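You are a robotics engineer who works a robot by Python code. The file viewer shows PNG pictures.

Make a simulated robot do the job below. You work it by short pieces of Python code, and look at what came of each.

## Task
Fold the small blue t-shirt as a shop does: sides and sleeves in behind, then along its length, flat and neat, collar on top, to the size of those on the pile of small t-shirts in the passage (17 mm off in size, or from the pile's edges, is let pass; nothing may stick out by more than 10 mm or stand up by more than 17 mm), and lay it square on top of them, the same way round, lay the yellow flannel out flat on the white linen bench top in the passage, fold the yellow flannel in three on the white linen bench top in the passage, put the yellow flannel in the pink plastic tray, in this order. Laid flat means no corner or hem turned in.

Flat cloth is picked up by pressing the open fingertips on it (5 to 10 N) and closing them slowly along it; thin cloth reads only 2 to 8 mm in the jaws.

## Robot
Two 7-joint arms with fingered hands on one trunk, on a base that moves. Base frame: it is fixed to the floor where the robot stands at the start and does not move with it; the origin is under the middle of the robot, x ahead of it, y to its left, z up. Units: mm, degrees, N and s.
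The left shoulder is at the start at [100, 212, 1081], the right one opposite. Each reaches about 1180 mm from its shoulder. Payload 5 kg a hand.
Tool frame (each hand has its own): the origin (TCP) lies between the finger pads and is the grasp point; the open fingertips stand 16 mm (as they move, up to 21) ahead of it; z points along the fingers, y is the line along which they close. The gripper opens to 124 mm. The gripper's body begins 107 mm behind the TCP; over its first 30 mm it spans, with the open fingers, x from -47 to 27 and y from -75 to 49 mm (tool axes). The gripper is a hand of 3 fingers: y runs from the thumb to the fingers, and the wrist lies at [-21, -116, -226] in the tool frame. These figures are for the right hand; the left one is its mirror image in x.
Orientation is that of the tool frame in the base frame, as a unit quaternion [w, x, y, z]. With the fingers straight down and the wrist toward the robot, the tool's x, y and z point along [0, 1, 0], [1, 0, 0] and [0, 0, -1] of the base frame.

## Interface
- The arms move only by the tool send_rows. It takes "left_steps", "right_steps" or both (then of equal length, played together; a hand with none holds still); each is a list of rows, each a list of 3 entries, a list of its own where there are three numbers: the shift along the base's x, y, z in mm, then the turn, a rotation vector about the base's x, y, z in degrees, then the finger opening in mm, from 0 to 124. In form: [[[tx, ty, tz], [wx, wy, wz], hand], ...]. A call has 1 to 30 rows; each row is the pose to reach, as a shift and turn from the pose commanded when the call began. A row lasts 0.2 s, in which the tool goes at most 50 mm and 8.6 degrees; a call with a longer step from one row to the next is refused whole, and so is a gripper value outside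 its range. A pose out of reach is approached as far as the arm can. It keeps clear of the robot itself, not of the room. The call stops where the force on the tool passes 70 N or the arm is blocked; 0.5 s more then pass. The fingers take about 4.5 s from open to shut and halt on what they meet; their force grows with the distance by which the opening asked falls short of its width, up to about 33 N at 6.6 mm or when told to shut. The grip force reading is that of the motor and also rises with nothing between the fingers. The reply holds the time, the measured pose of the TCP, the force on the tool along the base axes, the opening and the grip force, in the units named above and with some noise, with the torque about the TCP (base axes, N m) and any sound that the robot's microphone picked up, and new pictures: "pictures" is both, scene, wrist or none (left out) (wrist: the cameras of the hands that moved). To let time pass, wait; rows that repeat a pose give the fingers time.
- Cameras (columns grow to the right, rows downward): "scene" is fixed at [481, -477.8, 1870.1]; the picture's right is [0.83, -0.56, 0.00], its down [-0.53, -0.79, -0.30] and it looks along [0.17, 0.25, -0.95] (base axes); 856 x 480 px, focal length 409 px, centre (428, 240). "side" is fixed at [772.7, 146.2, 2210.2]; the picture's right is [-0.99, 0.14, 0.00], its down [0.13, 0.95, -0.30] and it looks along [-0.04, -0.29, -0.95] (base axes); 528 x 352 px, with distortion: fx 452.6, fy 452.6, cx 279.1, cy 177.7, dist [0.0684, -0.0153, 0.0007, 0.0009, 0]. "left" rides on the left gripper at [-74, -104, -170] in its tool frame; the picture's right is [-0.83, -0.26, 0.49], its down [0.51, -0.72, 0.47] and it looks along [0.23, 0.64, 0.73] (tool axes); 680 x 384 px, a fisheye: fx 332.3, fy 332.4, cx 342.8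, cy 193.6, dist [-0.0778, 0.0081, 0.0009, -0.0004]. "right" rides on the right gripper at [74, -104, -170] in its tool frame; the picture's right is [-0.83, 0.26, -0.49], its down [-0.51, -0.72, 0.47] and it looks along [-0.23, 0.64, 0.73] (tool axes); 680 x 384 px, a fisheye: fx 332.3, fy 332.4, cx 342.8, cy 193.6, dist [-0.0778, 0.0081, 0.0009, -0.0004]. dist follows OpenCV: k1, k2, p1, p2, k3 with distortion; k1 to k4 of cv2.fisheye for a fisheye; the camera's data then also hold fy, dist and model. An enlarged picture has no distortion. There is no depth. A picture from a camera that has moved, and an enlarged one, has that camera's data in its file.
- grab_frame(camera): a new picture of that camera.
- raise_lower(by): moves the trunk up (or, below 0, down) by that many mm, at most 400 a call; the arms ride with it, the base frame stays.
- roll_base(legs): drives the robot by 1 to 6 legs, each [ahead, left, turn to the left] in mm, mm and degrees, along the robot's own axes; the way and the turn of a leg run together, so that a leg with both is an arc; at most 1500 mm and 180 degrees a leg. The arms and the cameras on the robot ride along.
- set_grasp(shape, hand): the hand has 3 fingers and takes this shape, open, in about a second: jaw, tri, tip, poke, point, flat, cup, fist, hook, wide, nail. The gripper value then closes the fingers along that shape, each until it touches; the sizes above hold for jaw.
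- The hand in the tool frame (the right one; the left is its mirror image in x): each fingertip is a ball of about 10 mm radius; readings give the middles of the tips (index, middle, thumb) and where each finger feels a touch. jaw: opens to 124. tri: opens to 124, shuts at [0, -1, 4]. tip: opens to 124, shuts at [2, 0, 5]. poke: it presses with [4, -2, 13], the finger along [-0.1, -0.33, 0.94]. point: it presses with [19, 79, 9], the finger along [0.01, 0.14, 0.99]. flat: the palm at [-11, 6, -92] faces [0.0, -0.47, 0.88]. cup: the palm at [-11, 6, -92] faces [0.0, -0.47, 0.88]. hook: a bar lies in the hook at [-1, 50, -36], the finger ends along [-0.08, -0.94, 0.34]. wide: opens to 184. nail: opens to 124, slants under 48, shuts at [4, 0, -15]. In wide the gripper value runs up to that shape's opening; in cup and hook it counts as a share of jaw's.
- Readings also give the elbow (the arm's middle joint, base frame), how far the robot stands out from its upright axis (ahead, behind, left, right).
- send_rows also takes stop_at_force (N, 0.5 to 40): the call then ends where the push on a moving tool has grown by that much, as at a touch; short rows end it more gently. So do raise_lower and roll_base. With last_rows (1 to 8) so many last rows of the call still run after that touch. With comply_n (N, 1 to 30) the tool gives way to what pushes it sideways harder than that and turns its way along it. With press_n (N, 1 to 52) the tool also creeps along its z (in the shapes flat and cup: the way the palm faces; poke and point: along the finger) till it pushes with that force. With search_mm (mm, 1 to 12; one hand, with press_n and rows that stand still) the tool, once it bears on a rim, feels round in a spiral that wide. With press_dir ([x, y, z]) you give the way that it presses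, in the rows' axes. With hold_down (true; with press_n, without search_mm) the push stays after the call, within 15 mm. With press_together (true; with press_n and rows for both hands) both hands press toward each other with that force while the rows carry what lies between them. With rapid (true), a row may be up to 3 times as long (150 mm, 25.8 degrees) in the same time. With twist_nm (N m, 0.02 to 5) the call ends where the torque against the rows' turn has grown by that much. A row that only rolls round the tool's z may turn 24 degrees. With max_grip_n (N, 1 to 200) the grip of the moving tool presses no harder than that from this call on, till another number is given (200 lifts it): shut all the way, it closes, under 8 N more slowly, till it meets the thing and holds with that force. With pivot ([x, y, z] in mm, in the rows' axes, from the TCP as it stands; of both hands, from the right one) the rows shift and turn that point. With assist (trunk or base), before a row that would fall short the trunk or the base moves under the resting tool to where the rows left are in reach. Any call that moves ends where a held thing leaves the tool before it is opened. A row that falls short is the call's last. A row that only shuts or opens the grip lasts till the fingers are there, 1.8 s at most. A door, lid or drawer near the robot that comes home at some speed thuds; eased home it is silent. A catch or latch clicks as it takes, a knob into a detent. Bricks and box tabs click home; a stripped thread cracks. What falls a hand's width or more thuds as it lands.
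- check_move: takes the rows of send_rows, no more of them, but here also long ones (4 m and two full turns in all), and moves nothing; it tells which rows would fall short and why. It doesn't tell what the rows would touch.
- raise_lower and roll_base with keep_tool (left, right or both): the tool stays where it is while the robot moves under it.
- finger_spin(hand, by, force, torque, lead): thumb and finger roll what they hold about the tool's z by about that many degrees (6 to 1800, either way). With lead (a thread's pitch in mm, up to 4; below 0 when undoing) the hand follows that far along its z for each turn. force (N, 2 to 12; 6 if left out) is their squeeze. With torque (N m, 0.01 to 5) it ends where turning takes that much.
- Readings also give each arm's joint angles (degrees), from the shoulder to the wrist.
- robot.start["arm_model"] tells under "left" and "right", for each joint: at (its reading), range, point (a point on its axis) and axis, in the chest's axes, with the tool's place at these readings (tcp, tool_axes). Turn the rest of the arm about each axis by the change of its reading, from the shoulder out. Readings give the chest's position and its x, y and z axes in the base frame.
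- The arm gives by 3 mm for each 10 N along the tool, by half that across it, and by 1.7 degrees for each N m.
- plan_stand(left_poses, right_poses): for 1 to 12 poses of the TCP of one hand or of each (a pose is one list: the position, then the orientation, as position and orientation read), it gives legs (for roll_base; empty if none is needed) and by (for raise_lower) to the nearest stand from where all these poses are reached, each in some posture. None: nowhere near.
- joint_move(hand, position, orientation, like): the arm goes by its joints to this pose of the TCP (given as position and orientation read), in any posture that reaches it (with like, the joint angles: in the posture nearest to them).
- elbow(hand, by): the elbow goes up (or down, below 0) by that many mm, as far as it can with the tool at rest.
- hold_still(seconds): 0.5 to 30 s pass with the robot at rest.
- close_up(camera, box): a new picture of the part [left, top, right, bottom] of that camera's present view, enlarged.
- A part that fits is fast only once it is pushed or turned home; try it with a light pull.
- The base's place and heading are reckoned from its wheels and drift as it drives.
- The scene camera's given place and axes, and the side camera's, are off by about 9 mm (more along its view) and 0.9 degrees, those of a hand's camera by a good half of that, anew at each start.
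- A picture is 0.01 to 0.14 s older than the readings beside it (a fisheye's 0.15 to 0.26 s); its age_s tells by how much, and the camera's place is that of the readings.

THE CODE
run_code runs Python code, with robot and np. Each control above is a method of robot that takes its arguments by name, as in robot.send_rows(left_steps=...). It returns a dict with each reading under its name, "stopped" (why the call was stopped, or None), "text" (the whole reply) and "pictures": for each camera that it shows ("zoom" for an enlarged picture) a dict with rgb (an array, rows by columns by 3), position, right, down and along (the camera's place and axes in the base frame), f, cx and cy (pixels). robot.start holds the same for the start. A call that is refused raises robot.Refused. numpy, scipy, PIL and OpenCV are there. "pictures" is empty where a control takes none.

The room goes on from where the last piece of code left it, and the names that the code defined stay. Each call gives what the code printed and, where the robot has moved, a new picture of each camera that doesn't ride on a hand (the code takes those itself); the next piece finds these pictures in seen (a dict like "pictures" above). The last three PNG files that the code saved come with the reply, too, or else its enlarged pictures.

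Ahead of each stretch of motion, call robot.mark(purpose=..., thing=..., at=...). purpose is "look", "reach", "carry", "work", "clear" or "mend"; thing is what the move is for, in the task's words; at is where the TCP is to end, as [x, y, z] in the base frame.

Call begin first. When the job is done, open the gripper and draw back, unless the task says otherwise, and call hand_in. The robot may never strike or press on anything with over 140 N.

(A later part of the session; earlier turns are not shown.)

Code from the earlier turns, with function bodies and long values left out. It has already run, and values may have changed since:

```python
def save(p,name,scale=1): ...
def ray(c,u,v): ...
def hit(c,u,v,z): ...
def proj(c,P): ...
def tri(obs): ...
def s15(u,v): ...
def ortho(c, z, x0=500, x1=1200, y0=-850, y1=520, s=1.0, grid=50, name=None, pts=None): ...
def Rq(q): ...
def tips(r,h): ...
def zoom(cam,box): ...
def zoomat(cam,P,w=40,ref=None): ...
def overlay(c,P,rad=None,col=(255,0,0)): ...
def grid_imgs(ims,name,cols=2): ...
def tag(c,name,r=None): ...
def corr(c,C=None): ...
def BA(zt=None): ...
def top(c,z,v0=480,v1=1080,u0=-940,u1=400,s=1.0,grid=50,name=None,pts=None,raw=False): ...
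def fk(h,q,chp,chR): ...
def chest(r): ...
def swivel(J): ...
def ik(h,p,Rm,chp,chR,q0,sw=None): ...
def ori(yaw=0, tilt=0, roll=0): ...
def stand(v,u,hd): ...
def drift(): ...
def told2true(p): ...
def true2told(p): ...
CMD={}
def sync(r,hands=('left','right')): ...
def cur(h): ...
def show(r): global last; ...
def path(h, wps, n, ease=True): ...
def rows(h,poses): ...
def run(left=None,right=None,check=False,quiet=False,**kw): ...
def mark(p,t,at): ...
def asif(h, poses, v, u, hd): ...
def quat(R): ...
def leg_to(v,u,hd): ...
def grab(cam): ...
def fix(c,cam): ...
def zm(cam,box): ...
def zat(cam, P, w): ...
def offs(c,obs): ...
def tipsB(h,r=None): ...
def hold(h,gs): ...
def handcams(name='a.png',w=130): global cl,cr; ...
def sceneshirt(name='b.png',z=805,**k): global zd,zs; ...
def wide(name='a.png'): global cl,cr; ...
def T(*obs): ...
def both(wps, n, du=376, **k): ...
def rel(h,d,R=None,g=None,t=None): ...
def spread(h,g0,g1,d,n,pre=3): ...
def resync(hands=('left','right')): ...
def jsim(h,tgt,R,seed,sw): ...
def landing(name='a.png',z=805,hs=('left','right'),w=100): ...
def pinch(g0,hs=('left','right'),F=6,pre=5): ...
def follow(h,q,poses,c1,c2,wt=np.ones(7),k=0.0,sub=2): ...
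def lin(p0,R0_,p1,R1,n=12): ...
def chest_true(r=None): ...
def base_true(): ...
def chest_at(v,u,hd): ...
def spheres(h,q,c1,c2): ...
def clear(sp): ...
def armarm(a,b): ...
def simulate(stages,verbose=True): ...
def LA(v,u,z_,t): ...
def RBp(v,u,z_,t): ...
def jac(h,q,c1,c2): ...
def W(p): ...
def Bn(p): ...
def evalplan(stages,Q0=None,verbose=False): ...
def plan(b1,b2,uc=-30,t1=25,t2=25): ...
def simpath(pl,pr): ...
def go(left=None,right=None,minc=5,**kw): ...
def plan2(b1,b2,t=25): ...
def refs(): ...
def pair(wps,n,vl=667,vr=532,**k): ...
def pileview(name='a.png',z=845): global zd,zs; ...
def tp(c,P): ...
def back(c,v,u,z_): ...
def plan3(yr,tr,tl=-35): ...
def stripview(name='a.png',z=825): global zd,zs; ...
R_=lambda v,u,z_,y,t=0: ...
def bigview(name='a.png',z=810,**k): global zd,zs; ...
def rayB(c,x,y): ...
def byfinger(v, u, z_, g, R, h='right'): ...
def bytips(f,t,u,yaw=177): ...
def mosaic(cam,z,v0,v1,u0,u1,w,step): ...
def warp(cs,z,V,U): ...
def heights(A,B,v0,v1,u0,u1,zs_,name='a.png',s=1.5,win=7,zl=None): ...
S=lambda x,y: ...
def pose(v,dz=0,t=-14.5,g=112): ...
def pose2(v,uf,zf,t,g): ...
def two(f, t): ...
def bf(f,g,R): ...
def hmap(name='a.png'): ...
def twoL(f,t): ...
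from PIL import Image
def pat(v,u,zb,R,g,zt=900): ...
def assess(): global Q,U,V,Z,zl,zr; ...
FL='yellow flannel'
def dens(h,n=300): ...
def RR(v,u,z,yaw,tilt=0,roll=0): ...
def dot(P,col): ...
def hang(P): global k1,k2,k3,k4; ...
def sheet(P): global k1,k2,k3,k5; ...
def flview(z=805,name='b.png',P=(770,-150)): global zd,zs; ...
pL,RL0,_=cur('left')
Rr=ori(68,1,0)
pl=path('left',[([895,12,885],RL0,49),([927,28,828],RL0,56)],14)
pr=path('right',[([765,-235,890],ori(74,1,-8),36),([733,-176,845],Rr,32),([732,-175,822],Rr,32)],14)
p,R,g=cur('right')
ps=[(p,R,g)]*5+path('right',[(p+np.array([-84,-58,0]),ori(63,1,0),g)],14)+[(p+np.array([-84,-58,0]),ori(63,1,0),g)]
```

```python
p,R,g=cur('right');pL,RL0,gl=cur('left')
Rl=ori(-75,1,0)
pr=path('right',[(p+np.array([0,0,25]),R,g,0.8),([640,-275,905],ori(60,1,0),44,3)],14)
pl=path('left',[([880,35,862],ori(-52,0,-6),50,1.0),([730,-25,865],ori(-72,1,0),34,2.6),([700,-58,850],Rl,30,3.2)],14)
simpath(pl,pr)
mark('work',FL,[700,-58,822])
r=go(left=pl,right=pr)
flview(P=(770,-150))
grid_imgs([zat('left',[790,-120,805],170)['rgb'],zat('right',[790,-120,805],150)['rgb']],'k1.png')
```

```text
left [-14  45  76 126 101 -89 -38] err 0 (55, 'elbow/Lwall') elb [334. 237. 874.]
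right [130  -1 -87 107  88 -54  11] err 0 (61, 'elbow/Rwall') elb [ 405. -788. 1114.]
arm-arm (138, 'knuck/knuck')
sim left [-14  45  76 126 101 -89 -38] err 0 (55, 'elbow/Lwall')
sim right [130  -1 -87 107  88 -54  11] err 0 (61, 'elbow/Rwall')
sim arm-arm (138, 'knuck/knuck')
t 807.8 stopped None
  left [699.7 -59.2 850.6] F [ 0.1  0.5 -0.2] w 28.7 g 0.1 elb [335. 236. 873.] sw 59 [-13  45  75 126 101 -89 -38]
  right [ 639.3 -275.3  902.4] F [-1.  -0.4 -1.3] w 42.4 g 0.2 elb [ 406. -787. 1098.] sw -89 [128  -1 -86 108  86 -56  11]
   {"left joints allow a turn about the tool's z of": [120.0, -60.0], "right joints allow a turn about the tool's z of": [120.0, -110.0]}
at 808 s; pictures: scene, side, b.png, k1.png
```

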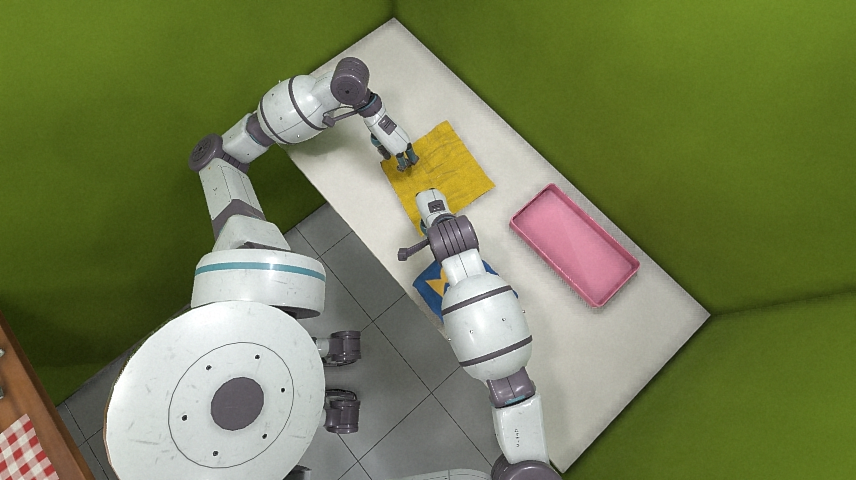

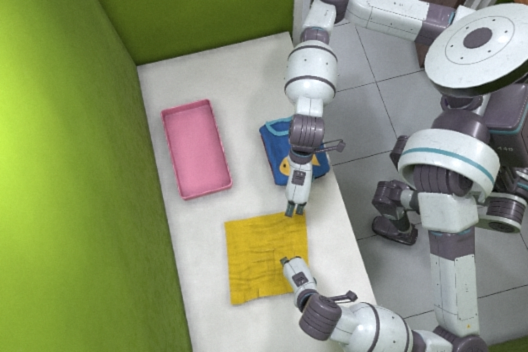

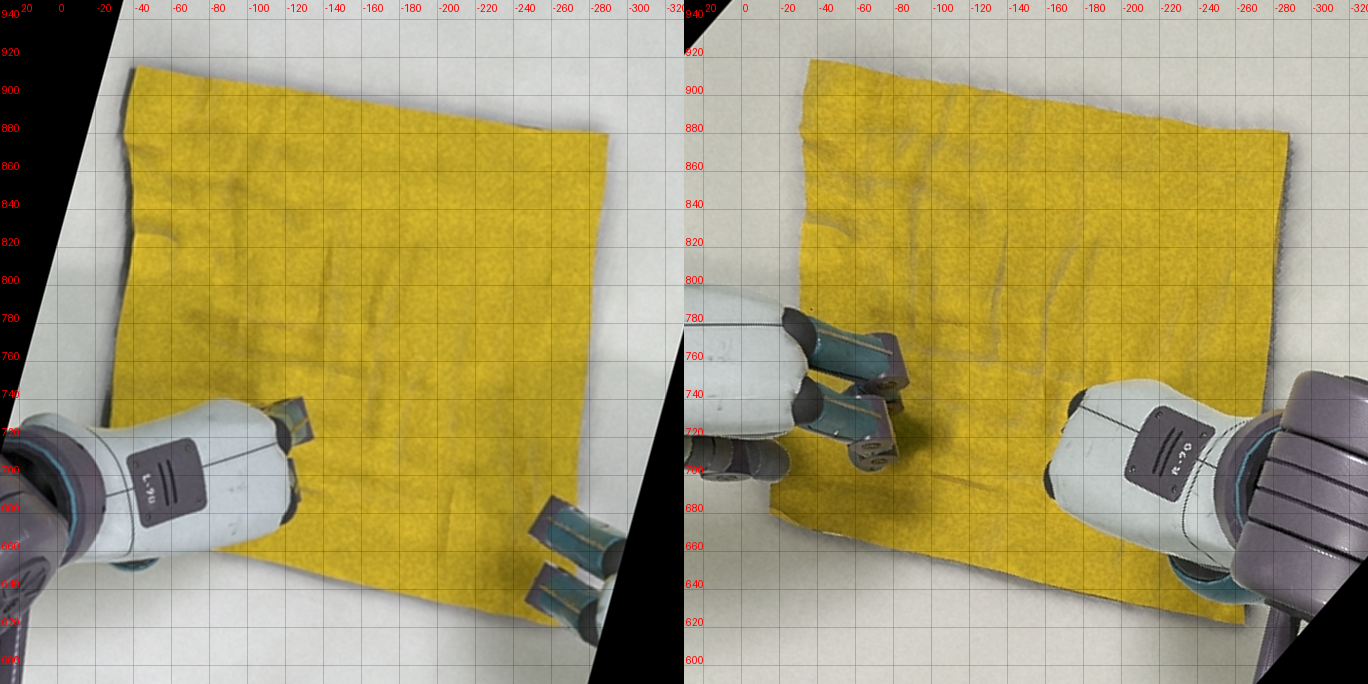

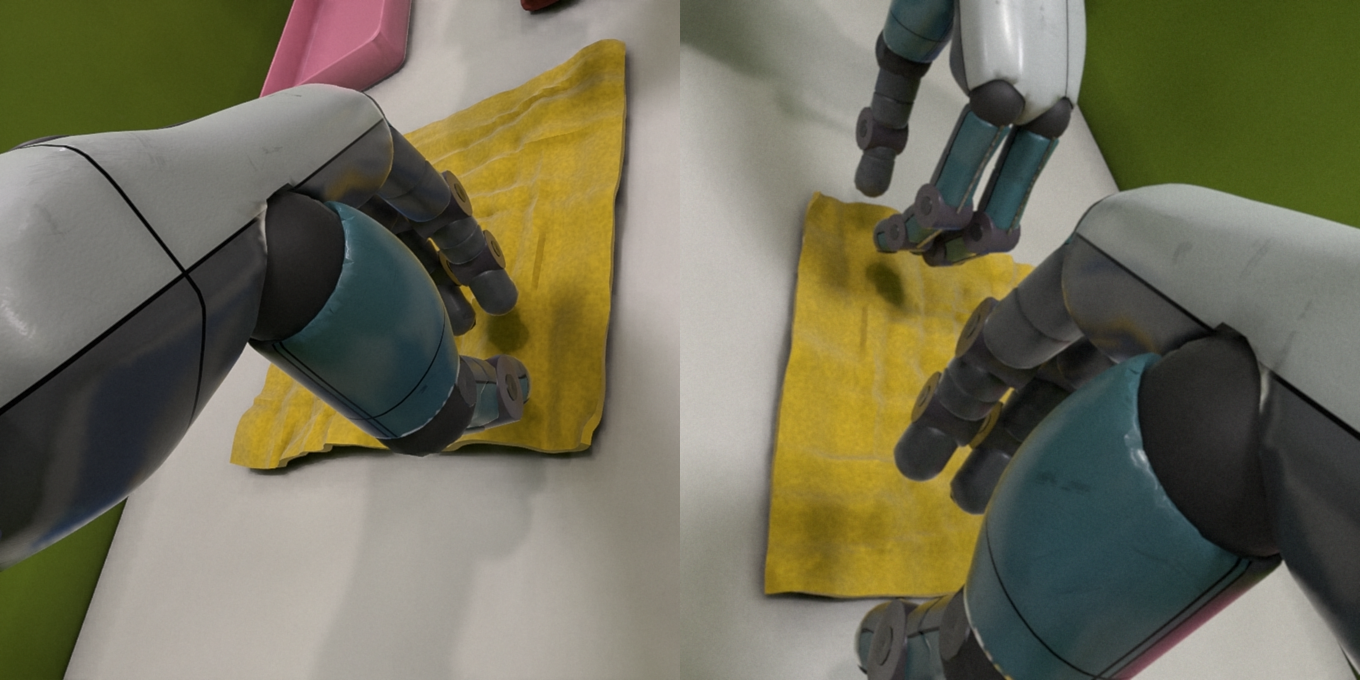

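```python
Rl=ori(-75,1,0)
ps=[(np.array([700,-58,z]),Rl,30.) for z in (840,830,824)]
run(left=ps,quiet=True)
p=np.array([700,-58,824.])
ps=[(p,Rl,30.)]*4+path('left',[(p+np.array([-36,2,0]),ori(-82,1,0),30)],8)
simpath(ps,[cur('right')]*len(ps))
mark('work',FL,p+np.array([-36,2,-4]))
r=run(left=ps,press_n=3)
p,R,g=cur('left')
mark('clear',FL,p+np.array([0,40,70]))
r=go(left=path('left',[(p+np.array([0,0,22]),R,30,1),(p+np.array([-4,50,70]),R,44,3)],7))
flview(P=(760,-150))
grid_imgs([zat('left',[790,-120,805],170)['rgb'],zat('right',[790,-120,805],150)['rgb']],'k1.png')
A=mosaic('scene',806,610,920,-300,0,55,120);B=mosaic('side',806,610,920,-300,0,44,120);_=heights(A,B,610,920,-300,0,np.arange(796,840,1.0),s=1.0,win=6)
```

```text
left [-14  41  74 128 102 -91 -45] err 0 (52, 'barrel/bench') elb [303. 232. 861.]
right [128  -1 -86 107  86 -56  11] err 0 (61, 'elbow/Rwall') elb [ 406. -788. 1097.]
arm-arm (140, 'knuck/knuck')
t 811.7 stopped None
  left [664.  -55.  818.5] F [0.3 0.3 2.9] w 29.6 g 0.0 elb [300. 231. 858.] sw 59 [-14  41  74 128 102 -90 -46]
  right [ 639.1 -275.3  903.7] F [-0.6 -0.3 -1.6] w 42.4 g 0.0 elb [ 406. -787. 1099.] sw -89 [128  -1 -86 108  86 -56  11]
   {"left joints allow a turn about the tool's z of": [140.0, -50.0]}
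sim left [-15  43  85 125 109 -99 -46] err 0 (52, 'barrel/bench')
sim arm-arm (134, 'knuck/knuck')
t 813.5 stopped None
  left [660.3  -5.2 887.6] F [-0.1  0.5 -0.1] w 43.3 g 0.1 elb [309. 239. 874.] sw 55 [-15  42  85 125 109 -99 -46]
  right [ 639.2 -275.1  903.7] F [-0.6 -0.3 -1.5] w 42.4 g 0.1 elb [ 406. -787. 1099.] sw -89 [128  -1 -86 108  86 -56  11]
   {"left joints allow a turn about the tool's z of": [100.0, -70.0]}
at 814 s; pictures: scene, side, b.png, k1.png, a.png
```

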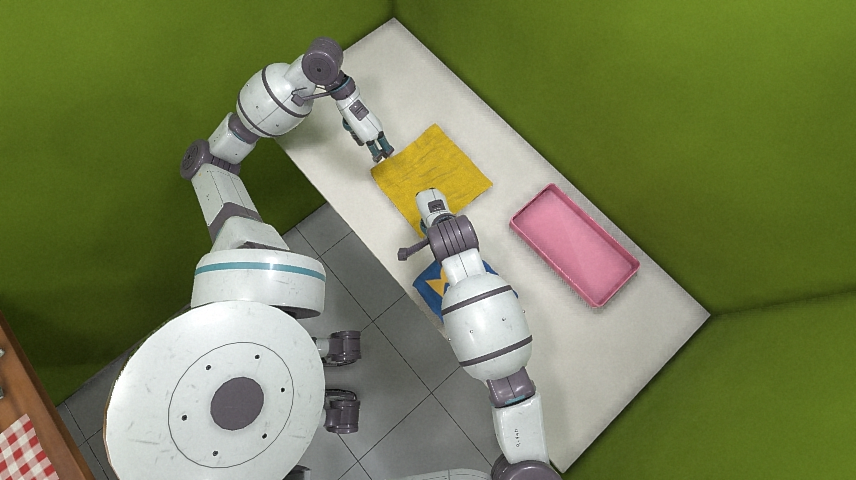

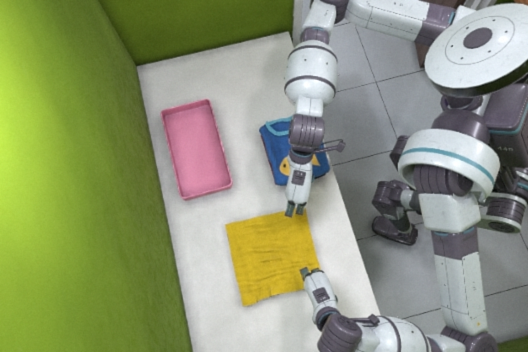

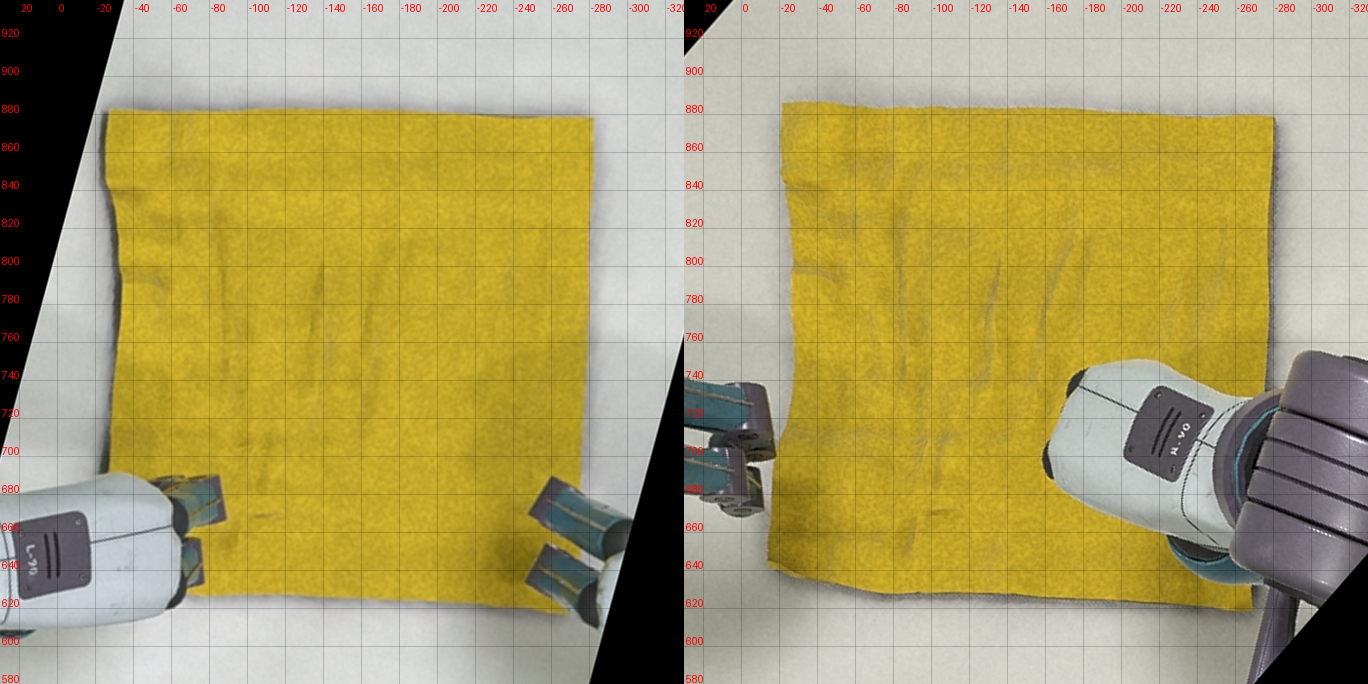

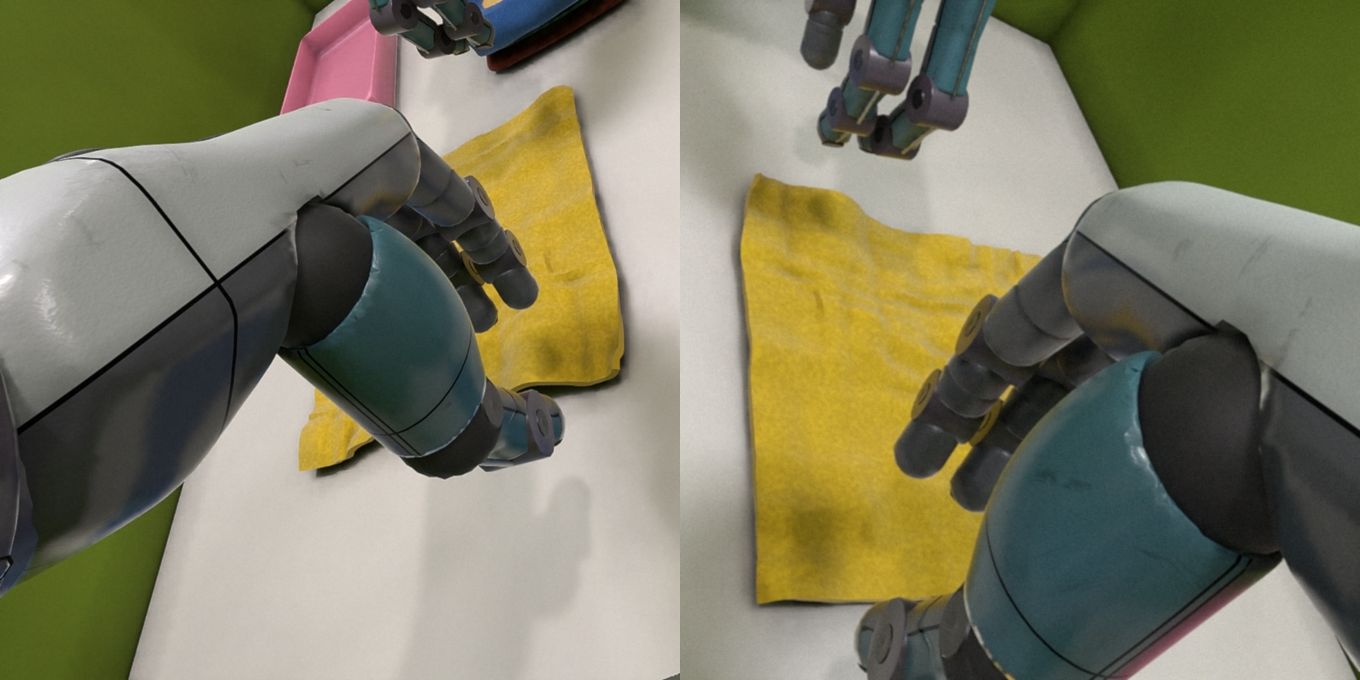

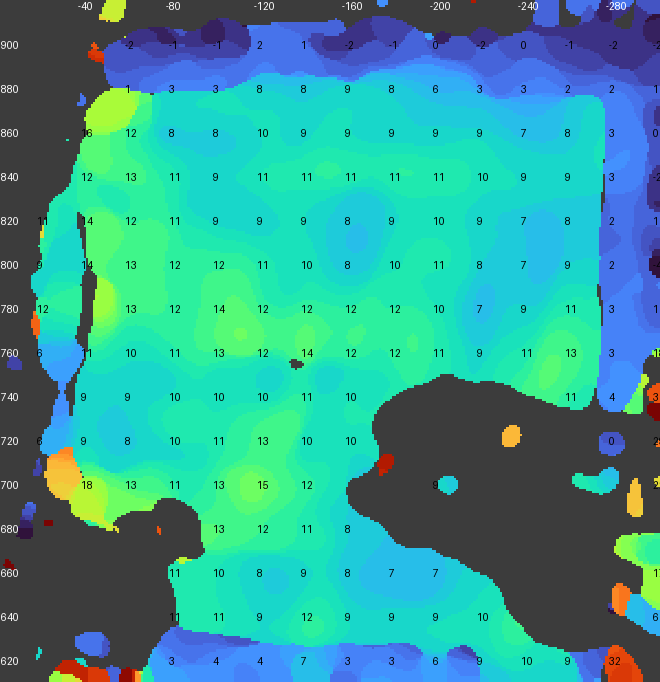

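```python
grid_imgs([zat('left',[645,-28,808],57)['rgb'],zat('right',[645,-28,808],57)['rgb'],zat('left',[630,-262,808],57)['rgb'],zat('right',[630,-262,808],57)['rgb']],'k1.png')
Image.fromarray(zat('scene',[665,-45,808],72)['rgb']).save('k2.png')
```

```text
at 814 s; pictures: k1.png, k2.png
```

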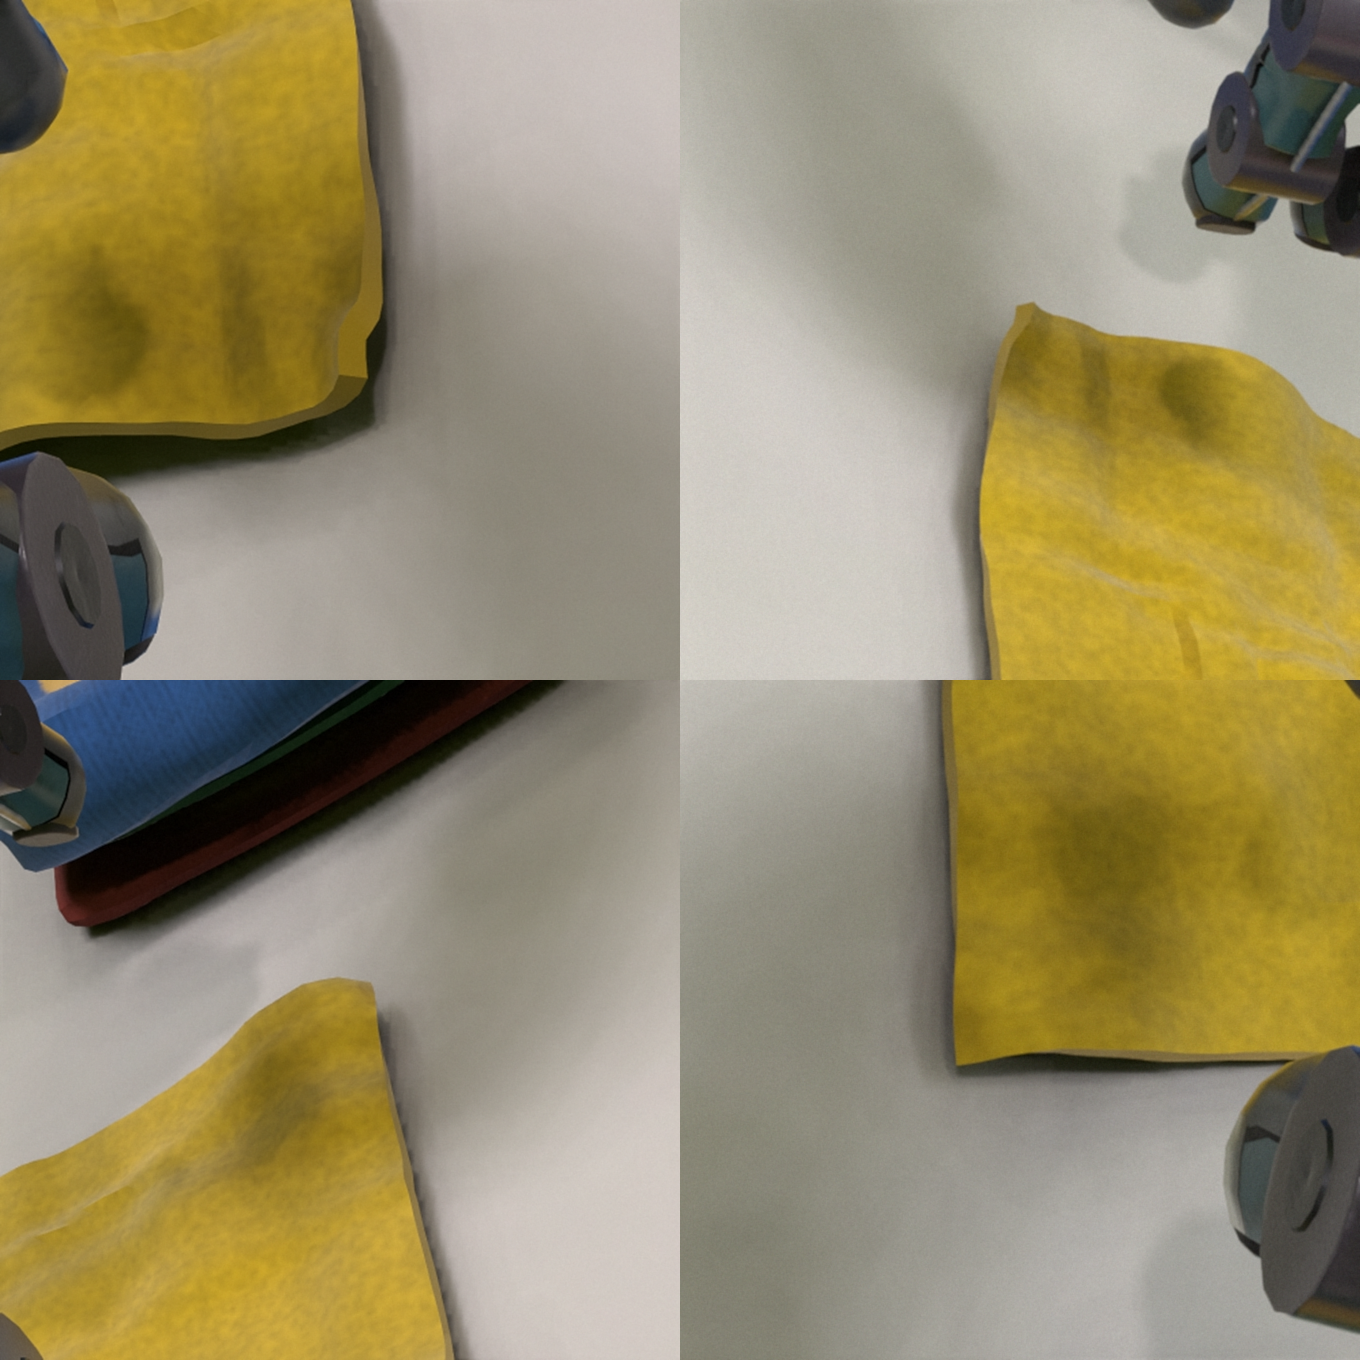

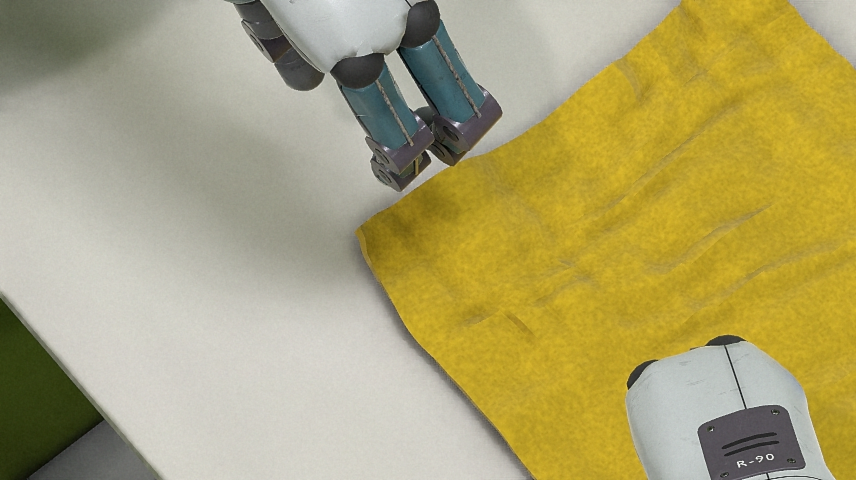

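```python
Rl=ori(-88,1,0);g=6.
def P_(v,u,z): return (np.array([v,u,z],float),Rl,g)
ps=path('left',[([668,-28,850],Rl,g),([664,-32,826],Rl,g)],8)
ps+=[P_(656,-31,825),P_(648,-30,824.5),P_(641,-29,823),P_(640,-29,819),P_(640,-29,818),P_(641,-29,826),P_(655,-32,838),P_(680,-36,838),P_(692,-37,828),P_(692,-37,819),P_(692,-37,818),P_(694,-37,828),P_(720,-39,842),P_(760,-41,842),P_(787,-42,830),P_(788,-42,819),P_(788,-42,818),P_(790,-42,828),P_(815,-42,840),P_(848,-40,834),P_(852,-40,819),P_(852,-40,818)]
simpath(ps,[cur('right')]*len(ps))
mark('work',FL,[852,-40,818])
r=go(left=ps,minc=0)
mark('clear',FL,[690,20,885])
r=go(left=path('left',[([850,-36,845],Rl,10,1),([770,10,885],ori(-85,1,0),30,2.4),([680,25,885],ori(-82,1,0),46,3.6)],11))
r=robot.hold_still(seconds=1.0)
flview(P=(760,-150))
grid_imgs([zat('left',[720,-60,805],150)['rgb'],zat('right',[720,-60,805],110)['rgb']],'k1.png')
A=mosaic('scene',806,610,920,-300,0,55,120);B=mosaic('side',806,610,920,-300,0,44,120);_=heights(A,B,610,920,-300,0,np.arange(796,840,1.0),s=1.0,win=6)
```

```text
left [ -8  62  62  99 106 -87 -60] err 0 (47, 'barrel/bench') elb [465. 224. 931.]
right [128  -1 -86 107  86 -56  11] err 0 (61, 'elbow/Rwall') elb [ 406. -788. 1097.]
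arm-arm (155, 'knuck/knuck')
sim left [ -8  62  62  99 106 -87 -60] err 0 (47, 'barrel/bench')
sim arm-arm (155, 'knuck/knuck')
t 819.8 stopped None
  left [852.5 -40.8 818.3] F [0.2 1.  1.4] w 5.7 g 0.0 elb [466. 224. 933.] sw 67 [ -8  62  62  99 106 -87 -60]
  right [ 639.  -275.1  903.6] F [-0.9 -0.8 -1.2] w 42.4 g 0.1 elb [ 406. -787. 1102.] sw -89 [128  -1 -86 108  86 -56  11]
   {"left joints allow a turn about the tool's z of": [80.0, -180.0]}
sim left [ -12   43   84  119  108 -102  -49] err 0 (58, 'elbow/Lwall')
sim arm-arm (208, 'knuck/knuck')
t 822.5 stopped None
  left [679.   25.5 885.2] F [-0.4  0.1 -0.1] w 41.8 g 0.0 elb [313. 246. 888.] sw 56 [-17  44  86 119 109 -99 -50]
  right [ 639.1 -275.2  903.6] F [-1.  -0.6 -1.2] w 42.4 g 0.1 elb [ 406. -787. 1101.] sw -89 [128  -1 -86 108  86 -56  11]
   {"left joints allow a turn about the tool's z of": [100.0, -90.0]}
at 823 s; pictures: scene, side, b.png, k1.png, a.png
```

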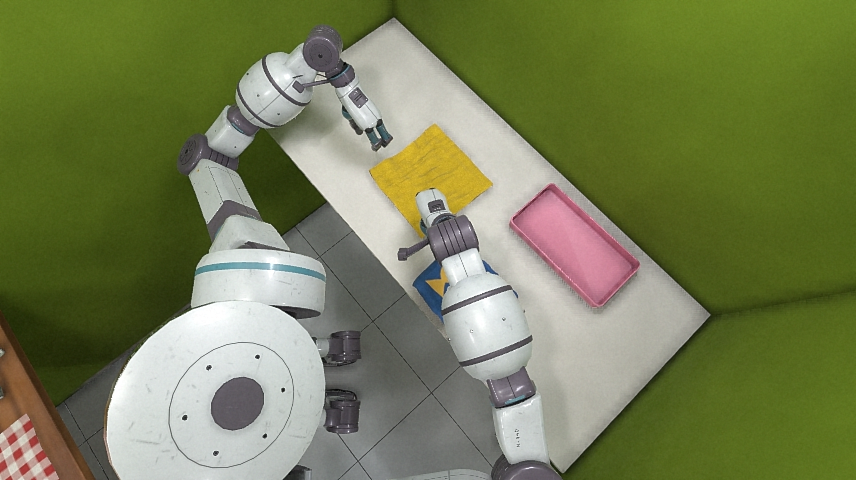

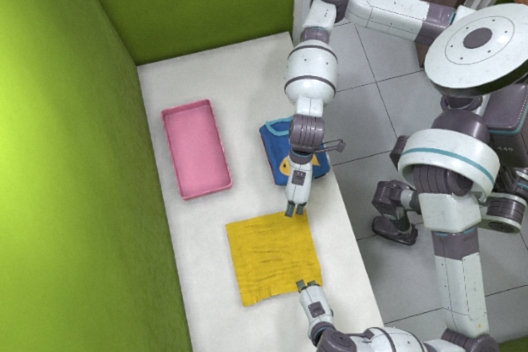

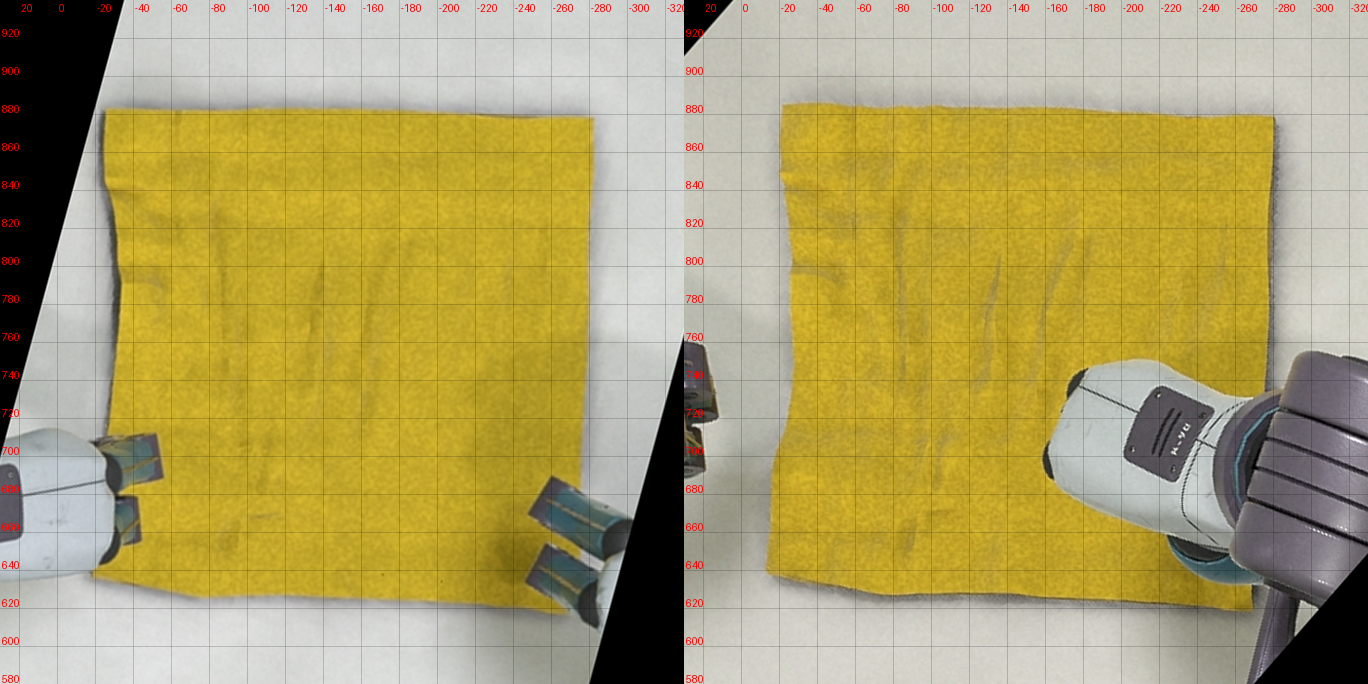

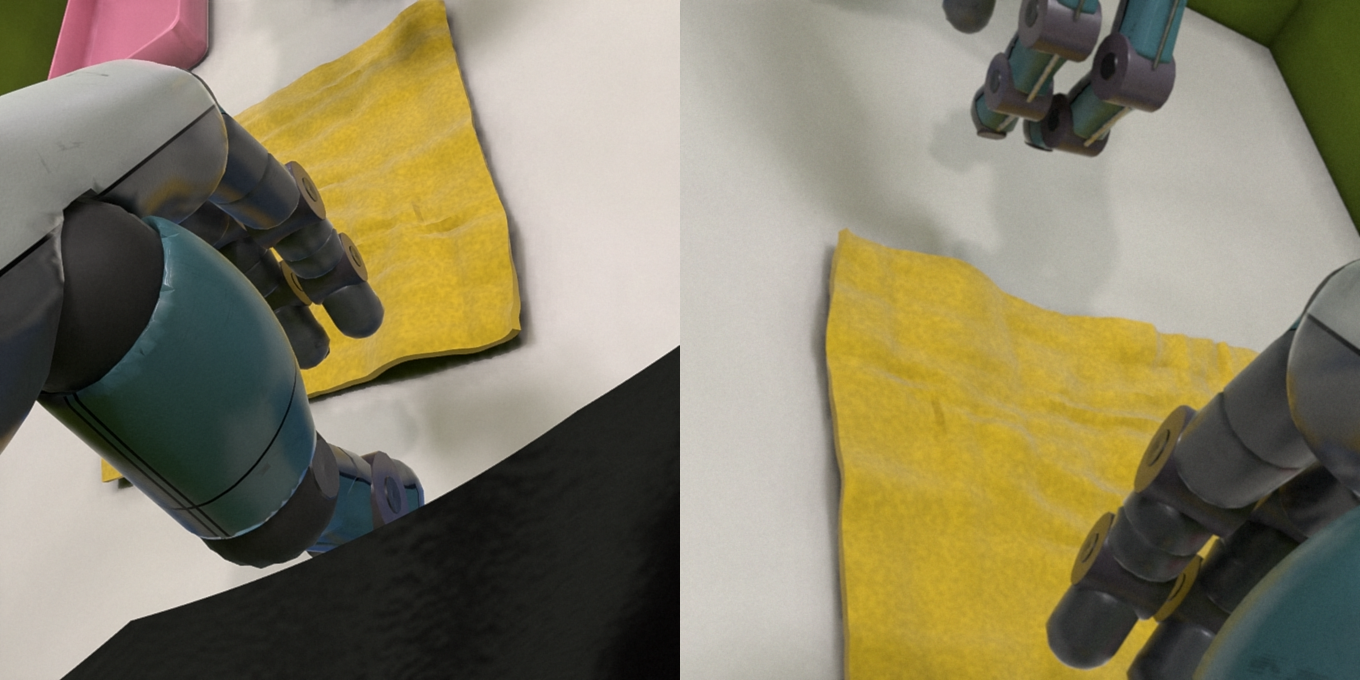

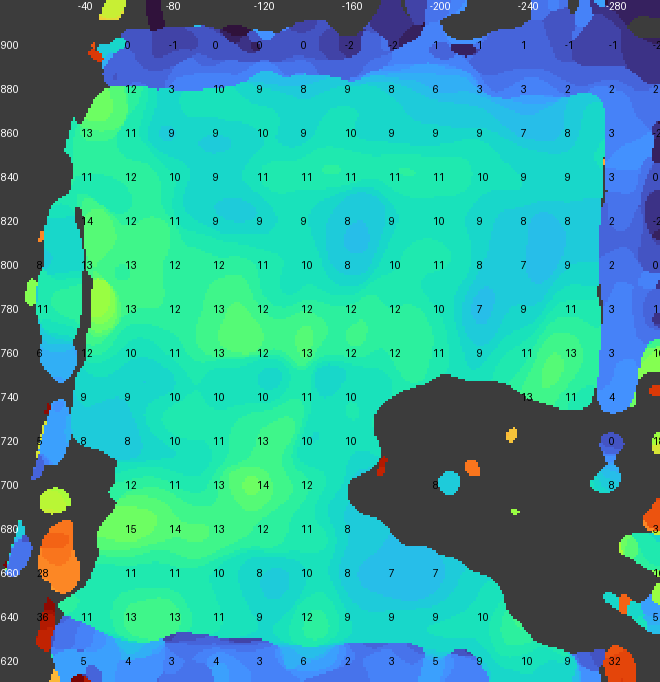

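```python
a=zat('right',[638,-18,808],57);b=zat('scene',[640,-20,808],72);c=zat('left',[622,-265,808],57);d=zat('right',[622,-265,808],57)
grid_imgs([a['rgb'],b['rgb'],c['rgb'],d['rgb']],'k1.png')
```

```text
at 823 s; pictures: k1.png
```

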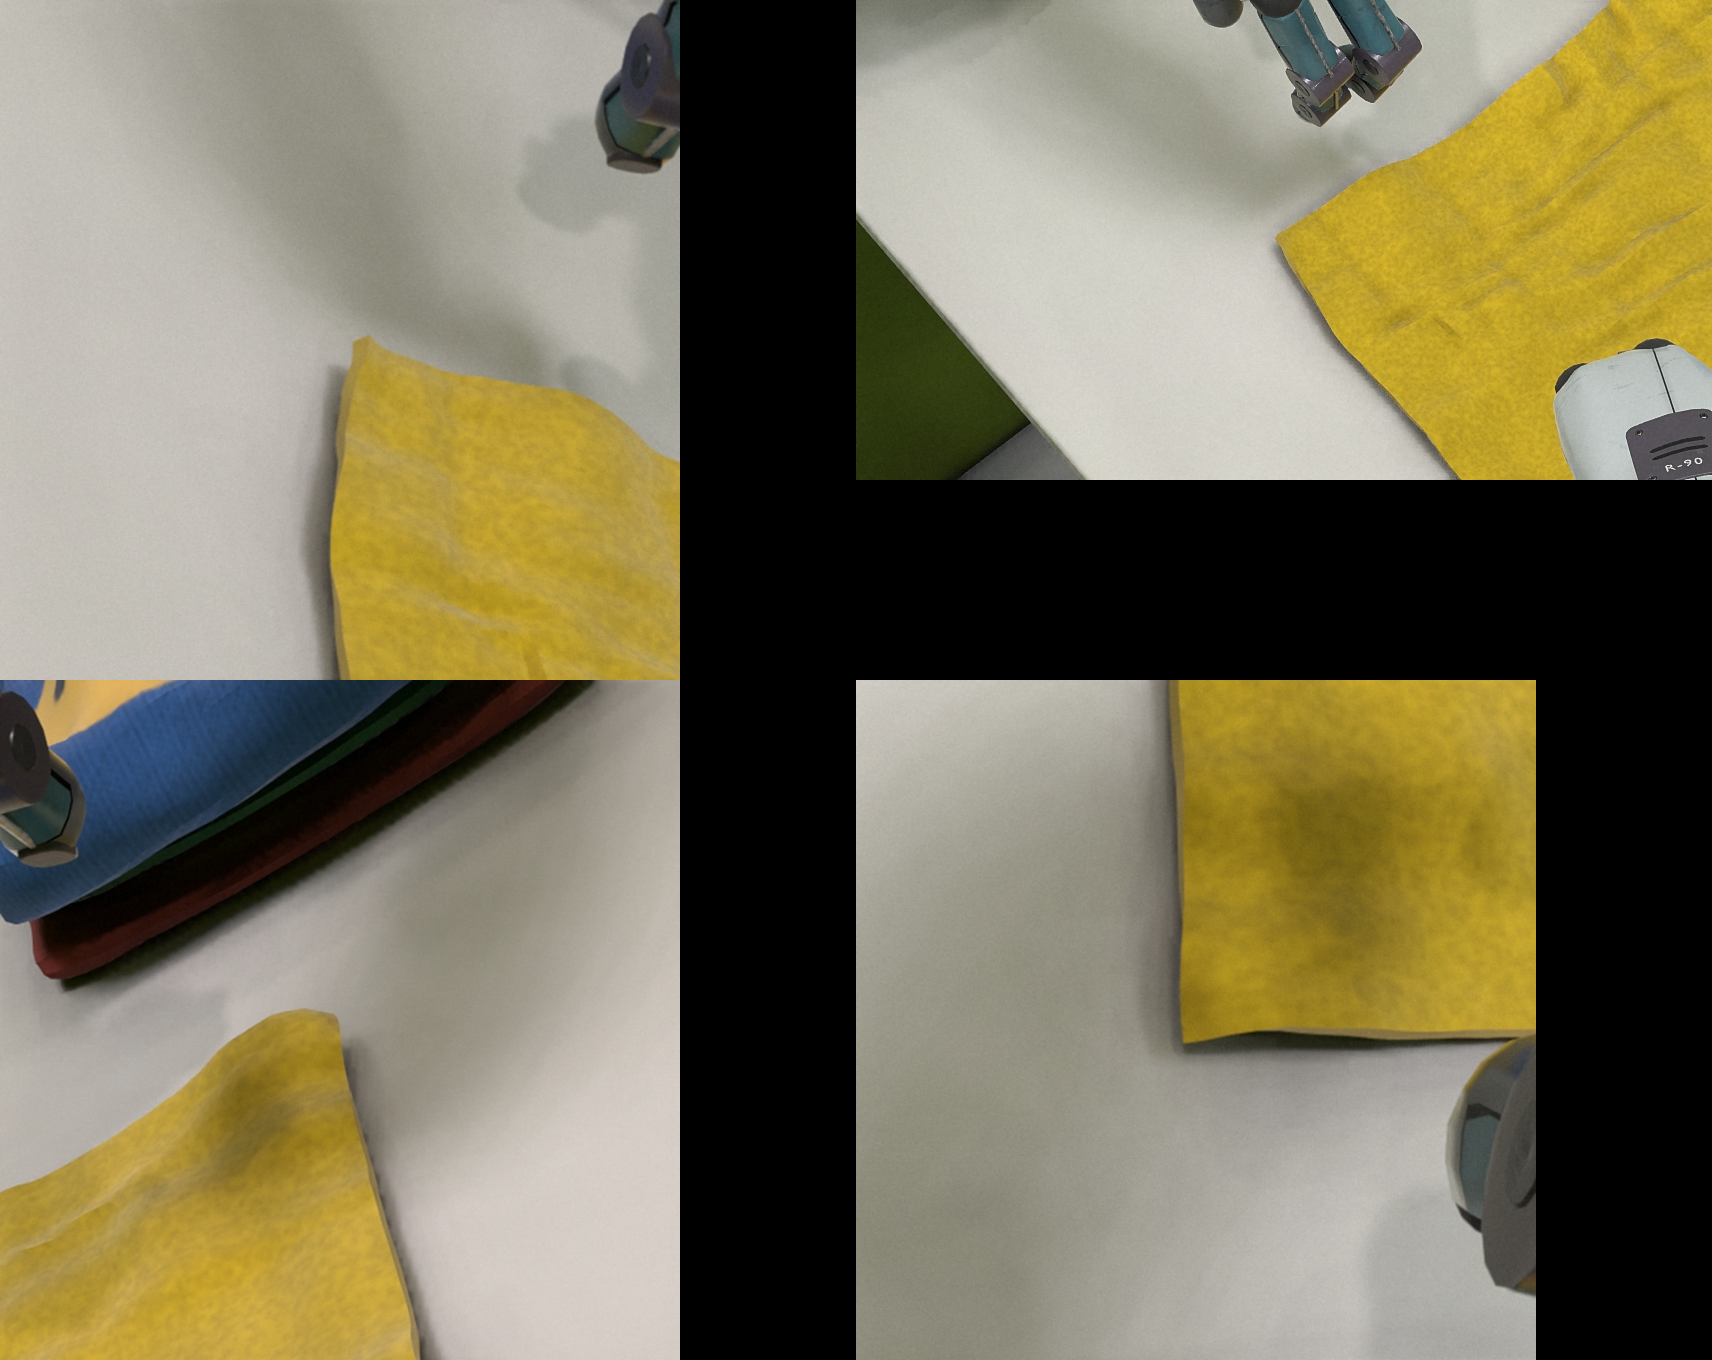

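```python
Dp=T((a,362,340),(b,1276-856,238));Bp=T((c,338,1018-680),(d,1184-856,1043-680));print(Dp,Bp)
Dp=Dp[0];Bp=Bp[0]
dl=np.array([np.cos(np.radians(-45)),np.sin(np.radians(-45)),0]);dr=np.array([np.cos(np.radians(45)),np.sin(np.radians(45)),0])
tl=np.array([Dp[0],Dp[1],840])-dl*9; tr=np.array([Bp[0],Bp[1],838])+dr*2
GL=twoL(tl+dl*62,tl);GR=two(tr+dr*58+np.array([0,0,0]),tr)
print(GL[0],GL[2],GR[0],GR[2])
pl=path('left',[(GL[0]+np.array([0,0,0]),GL[1],GL[2])],9);pr=path('right',[(GR[0],GR[1],GR[2])],9)
simpath(pl,pr)
mark('reach',FL,GL[0]-np.array([0,0,25]))
r=go(left=pl,right=pr)
landing('k1.png',806,w=80)
```

```text
(array([635.4, -18.9, 814.1]), [0.9, 0.9]) (array([ 616.6, -270.7,  807.4]), [1.1, 1.1])
[650.91073533 -34.41073533 843.99947981] 42.00000000000001 [ 638.3924704  -248.9075296   841.49532745] 37.999999999999986
left [-18  33  82 138  87 -83 -13] err 0 (51, 'elbow/Lwall') elb [229. 226. 853.]
right [125  -4 -92 111  65 -55  38] err 0 (61, 'elbow/Rwall') elb [ 416. -772. 1073.]
arm-arm (134, 'knuck/knuck')
sim left [-18  33  82 138  87 -83 -13] err 0 (51, 'elbow/Lwall')
sim right [125  -4 -92 111  65 -55  38] err 0 (61, 'elbow/Rwall')
sim arm-arm (134, 'knuck/knuck')
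t 825.6 stopped None
  left [652.  -34.9 843.6] F [-0.3  0.3 -0.5] w 42.4 g 0.0 elb [231. 224. 852.] sw 58 [-17  33  81 138  88 -84 -14]
  right [ 639.  -248.4  841.9] F [-1.1 -0.2 -1.2] w 38.4 g 0.1 elb [ 417. -770. 1074.] sw -90 [125  -4 -92 112  65 -56  39]
   {"left joints allow a turn about the tool's z of": [160.0, -20.0], "right joints allow a turn about the tool's z of": [90.0, -120.0]}
at 826 s; pictures: scene, side, k1.png
```

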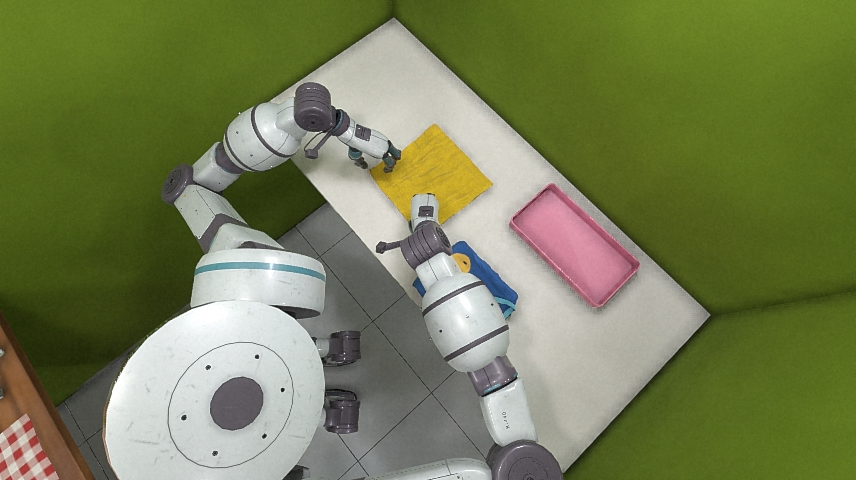

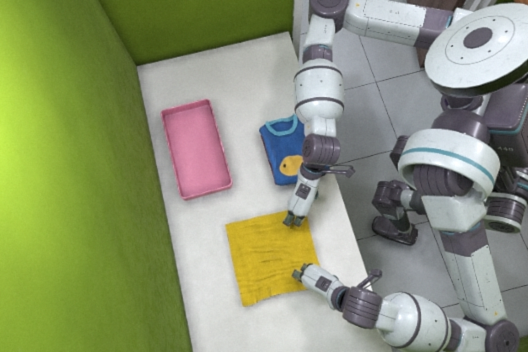

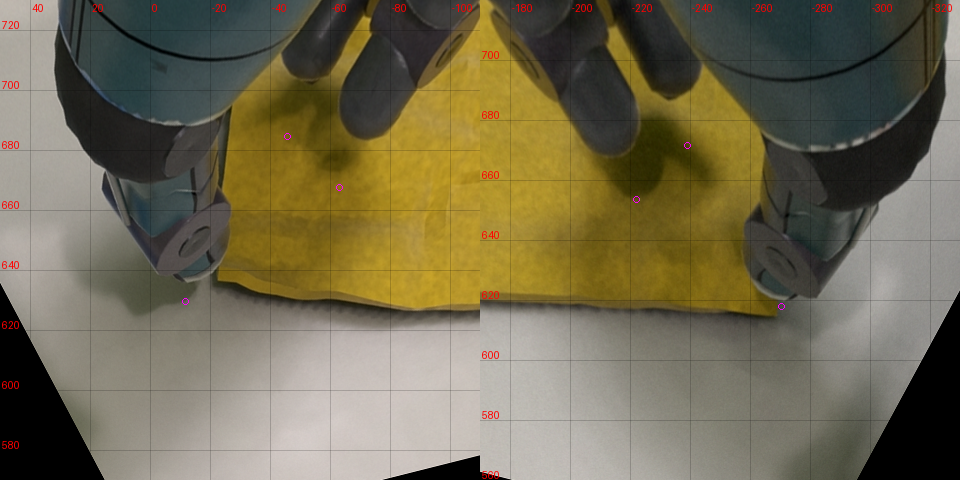

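```python
Rl=ori(-45,2.5,0);Rr=ori(45,3.5,0)
pL=np.array([651.5,-36.5,823.]);pR=np.array([639.5,-246.5,821.])
run(left=path('left',[(pL,Rl,42)],3),right=path('right',[(pR,Rr,38)],3),quiet=True)
def pinch2(specs,F=6,pre=4,n=10):
    # specs: hand -> (pos,R,g0,shift vector over the closing)
    a={}
    for h,(p,R,g0,sh) in specs.items():
        a[h]=[(p,R,g0)]*pre+[(p+sh*k/n,R,g0*(1-k/n)) for k in range(1,n+1)]+[(p+sh,R,0.)]*2
    r=run(**a,press_n=F)
    for h in specs: CMD[h][2]=0.
    return r
mark('reach',FL,pL+dl*16)
r=pinch2({'left':(pL,Rl,42.,dl*17),'right':(pR,Rr,38.,dr*15)})
def grips(name='k1.png'):
    ims=[zat('left',cur('left')[0],60)['rgb'],zat('right',cur('right')[0],60)['rgb'],zat('right',cur('left')[0],57)['rgb'],zat('left',cur('right')[0],57)['rgb']]
    grid_imgs(ims,name)
grips()
```

```text
t 830.2 stopped None
  left [663.1 -48.7 814.9] F [-0.2  1.9  7.1] w 4.8 g 33.4 elb [228. 216. 836.] sw 58 [-16  32  76 138  83 -80 -14]
  right [ 650.3 -235.8  815. ] F [-0.5 -1.   6. ] w 5.1 g 33.0 elb [ 423. -759. 1040.] sw -88 [121  -5 -93 109  61 -55  38]
   {'left_mean force': [-0.86, 1.87, 6.89], 'right_mean force': [-1.28, -1.68, 6.32], "left joints allow a turn about the tool's z of": [190.0, -20.0], "right joints allow a turn about the tool's z of": [90.0, -110.0]}
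at 830 s; pictures: scene, side, k1.png
```

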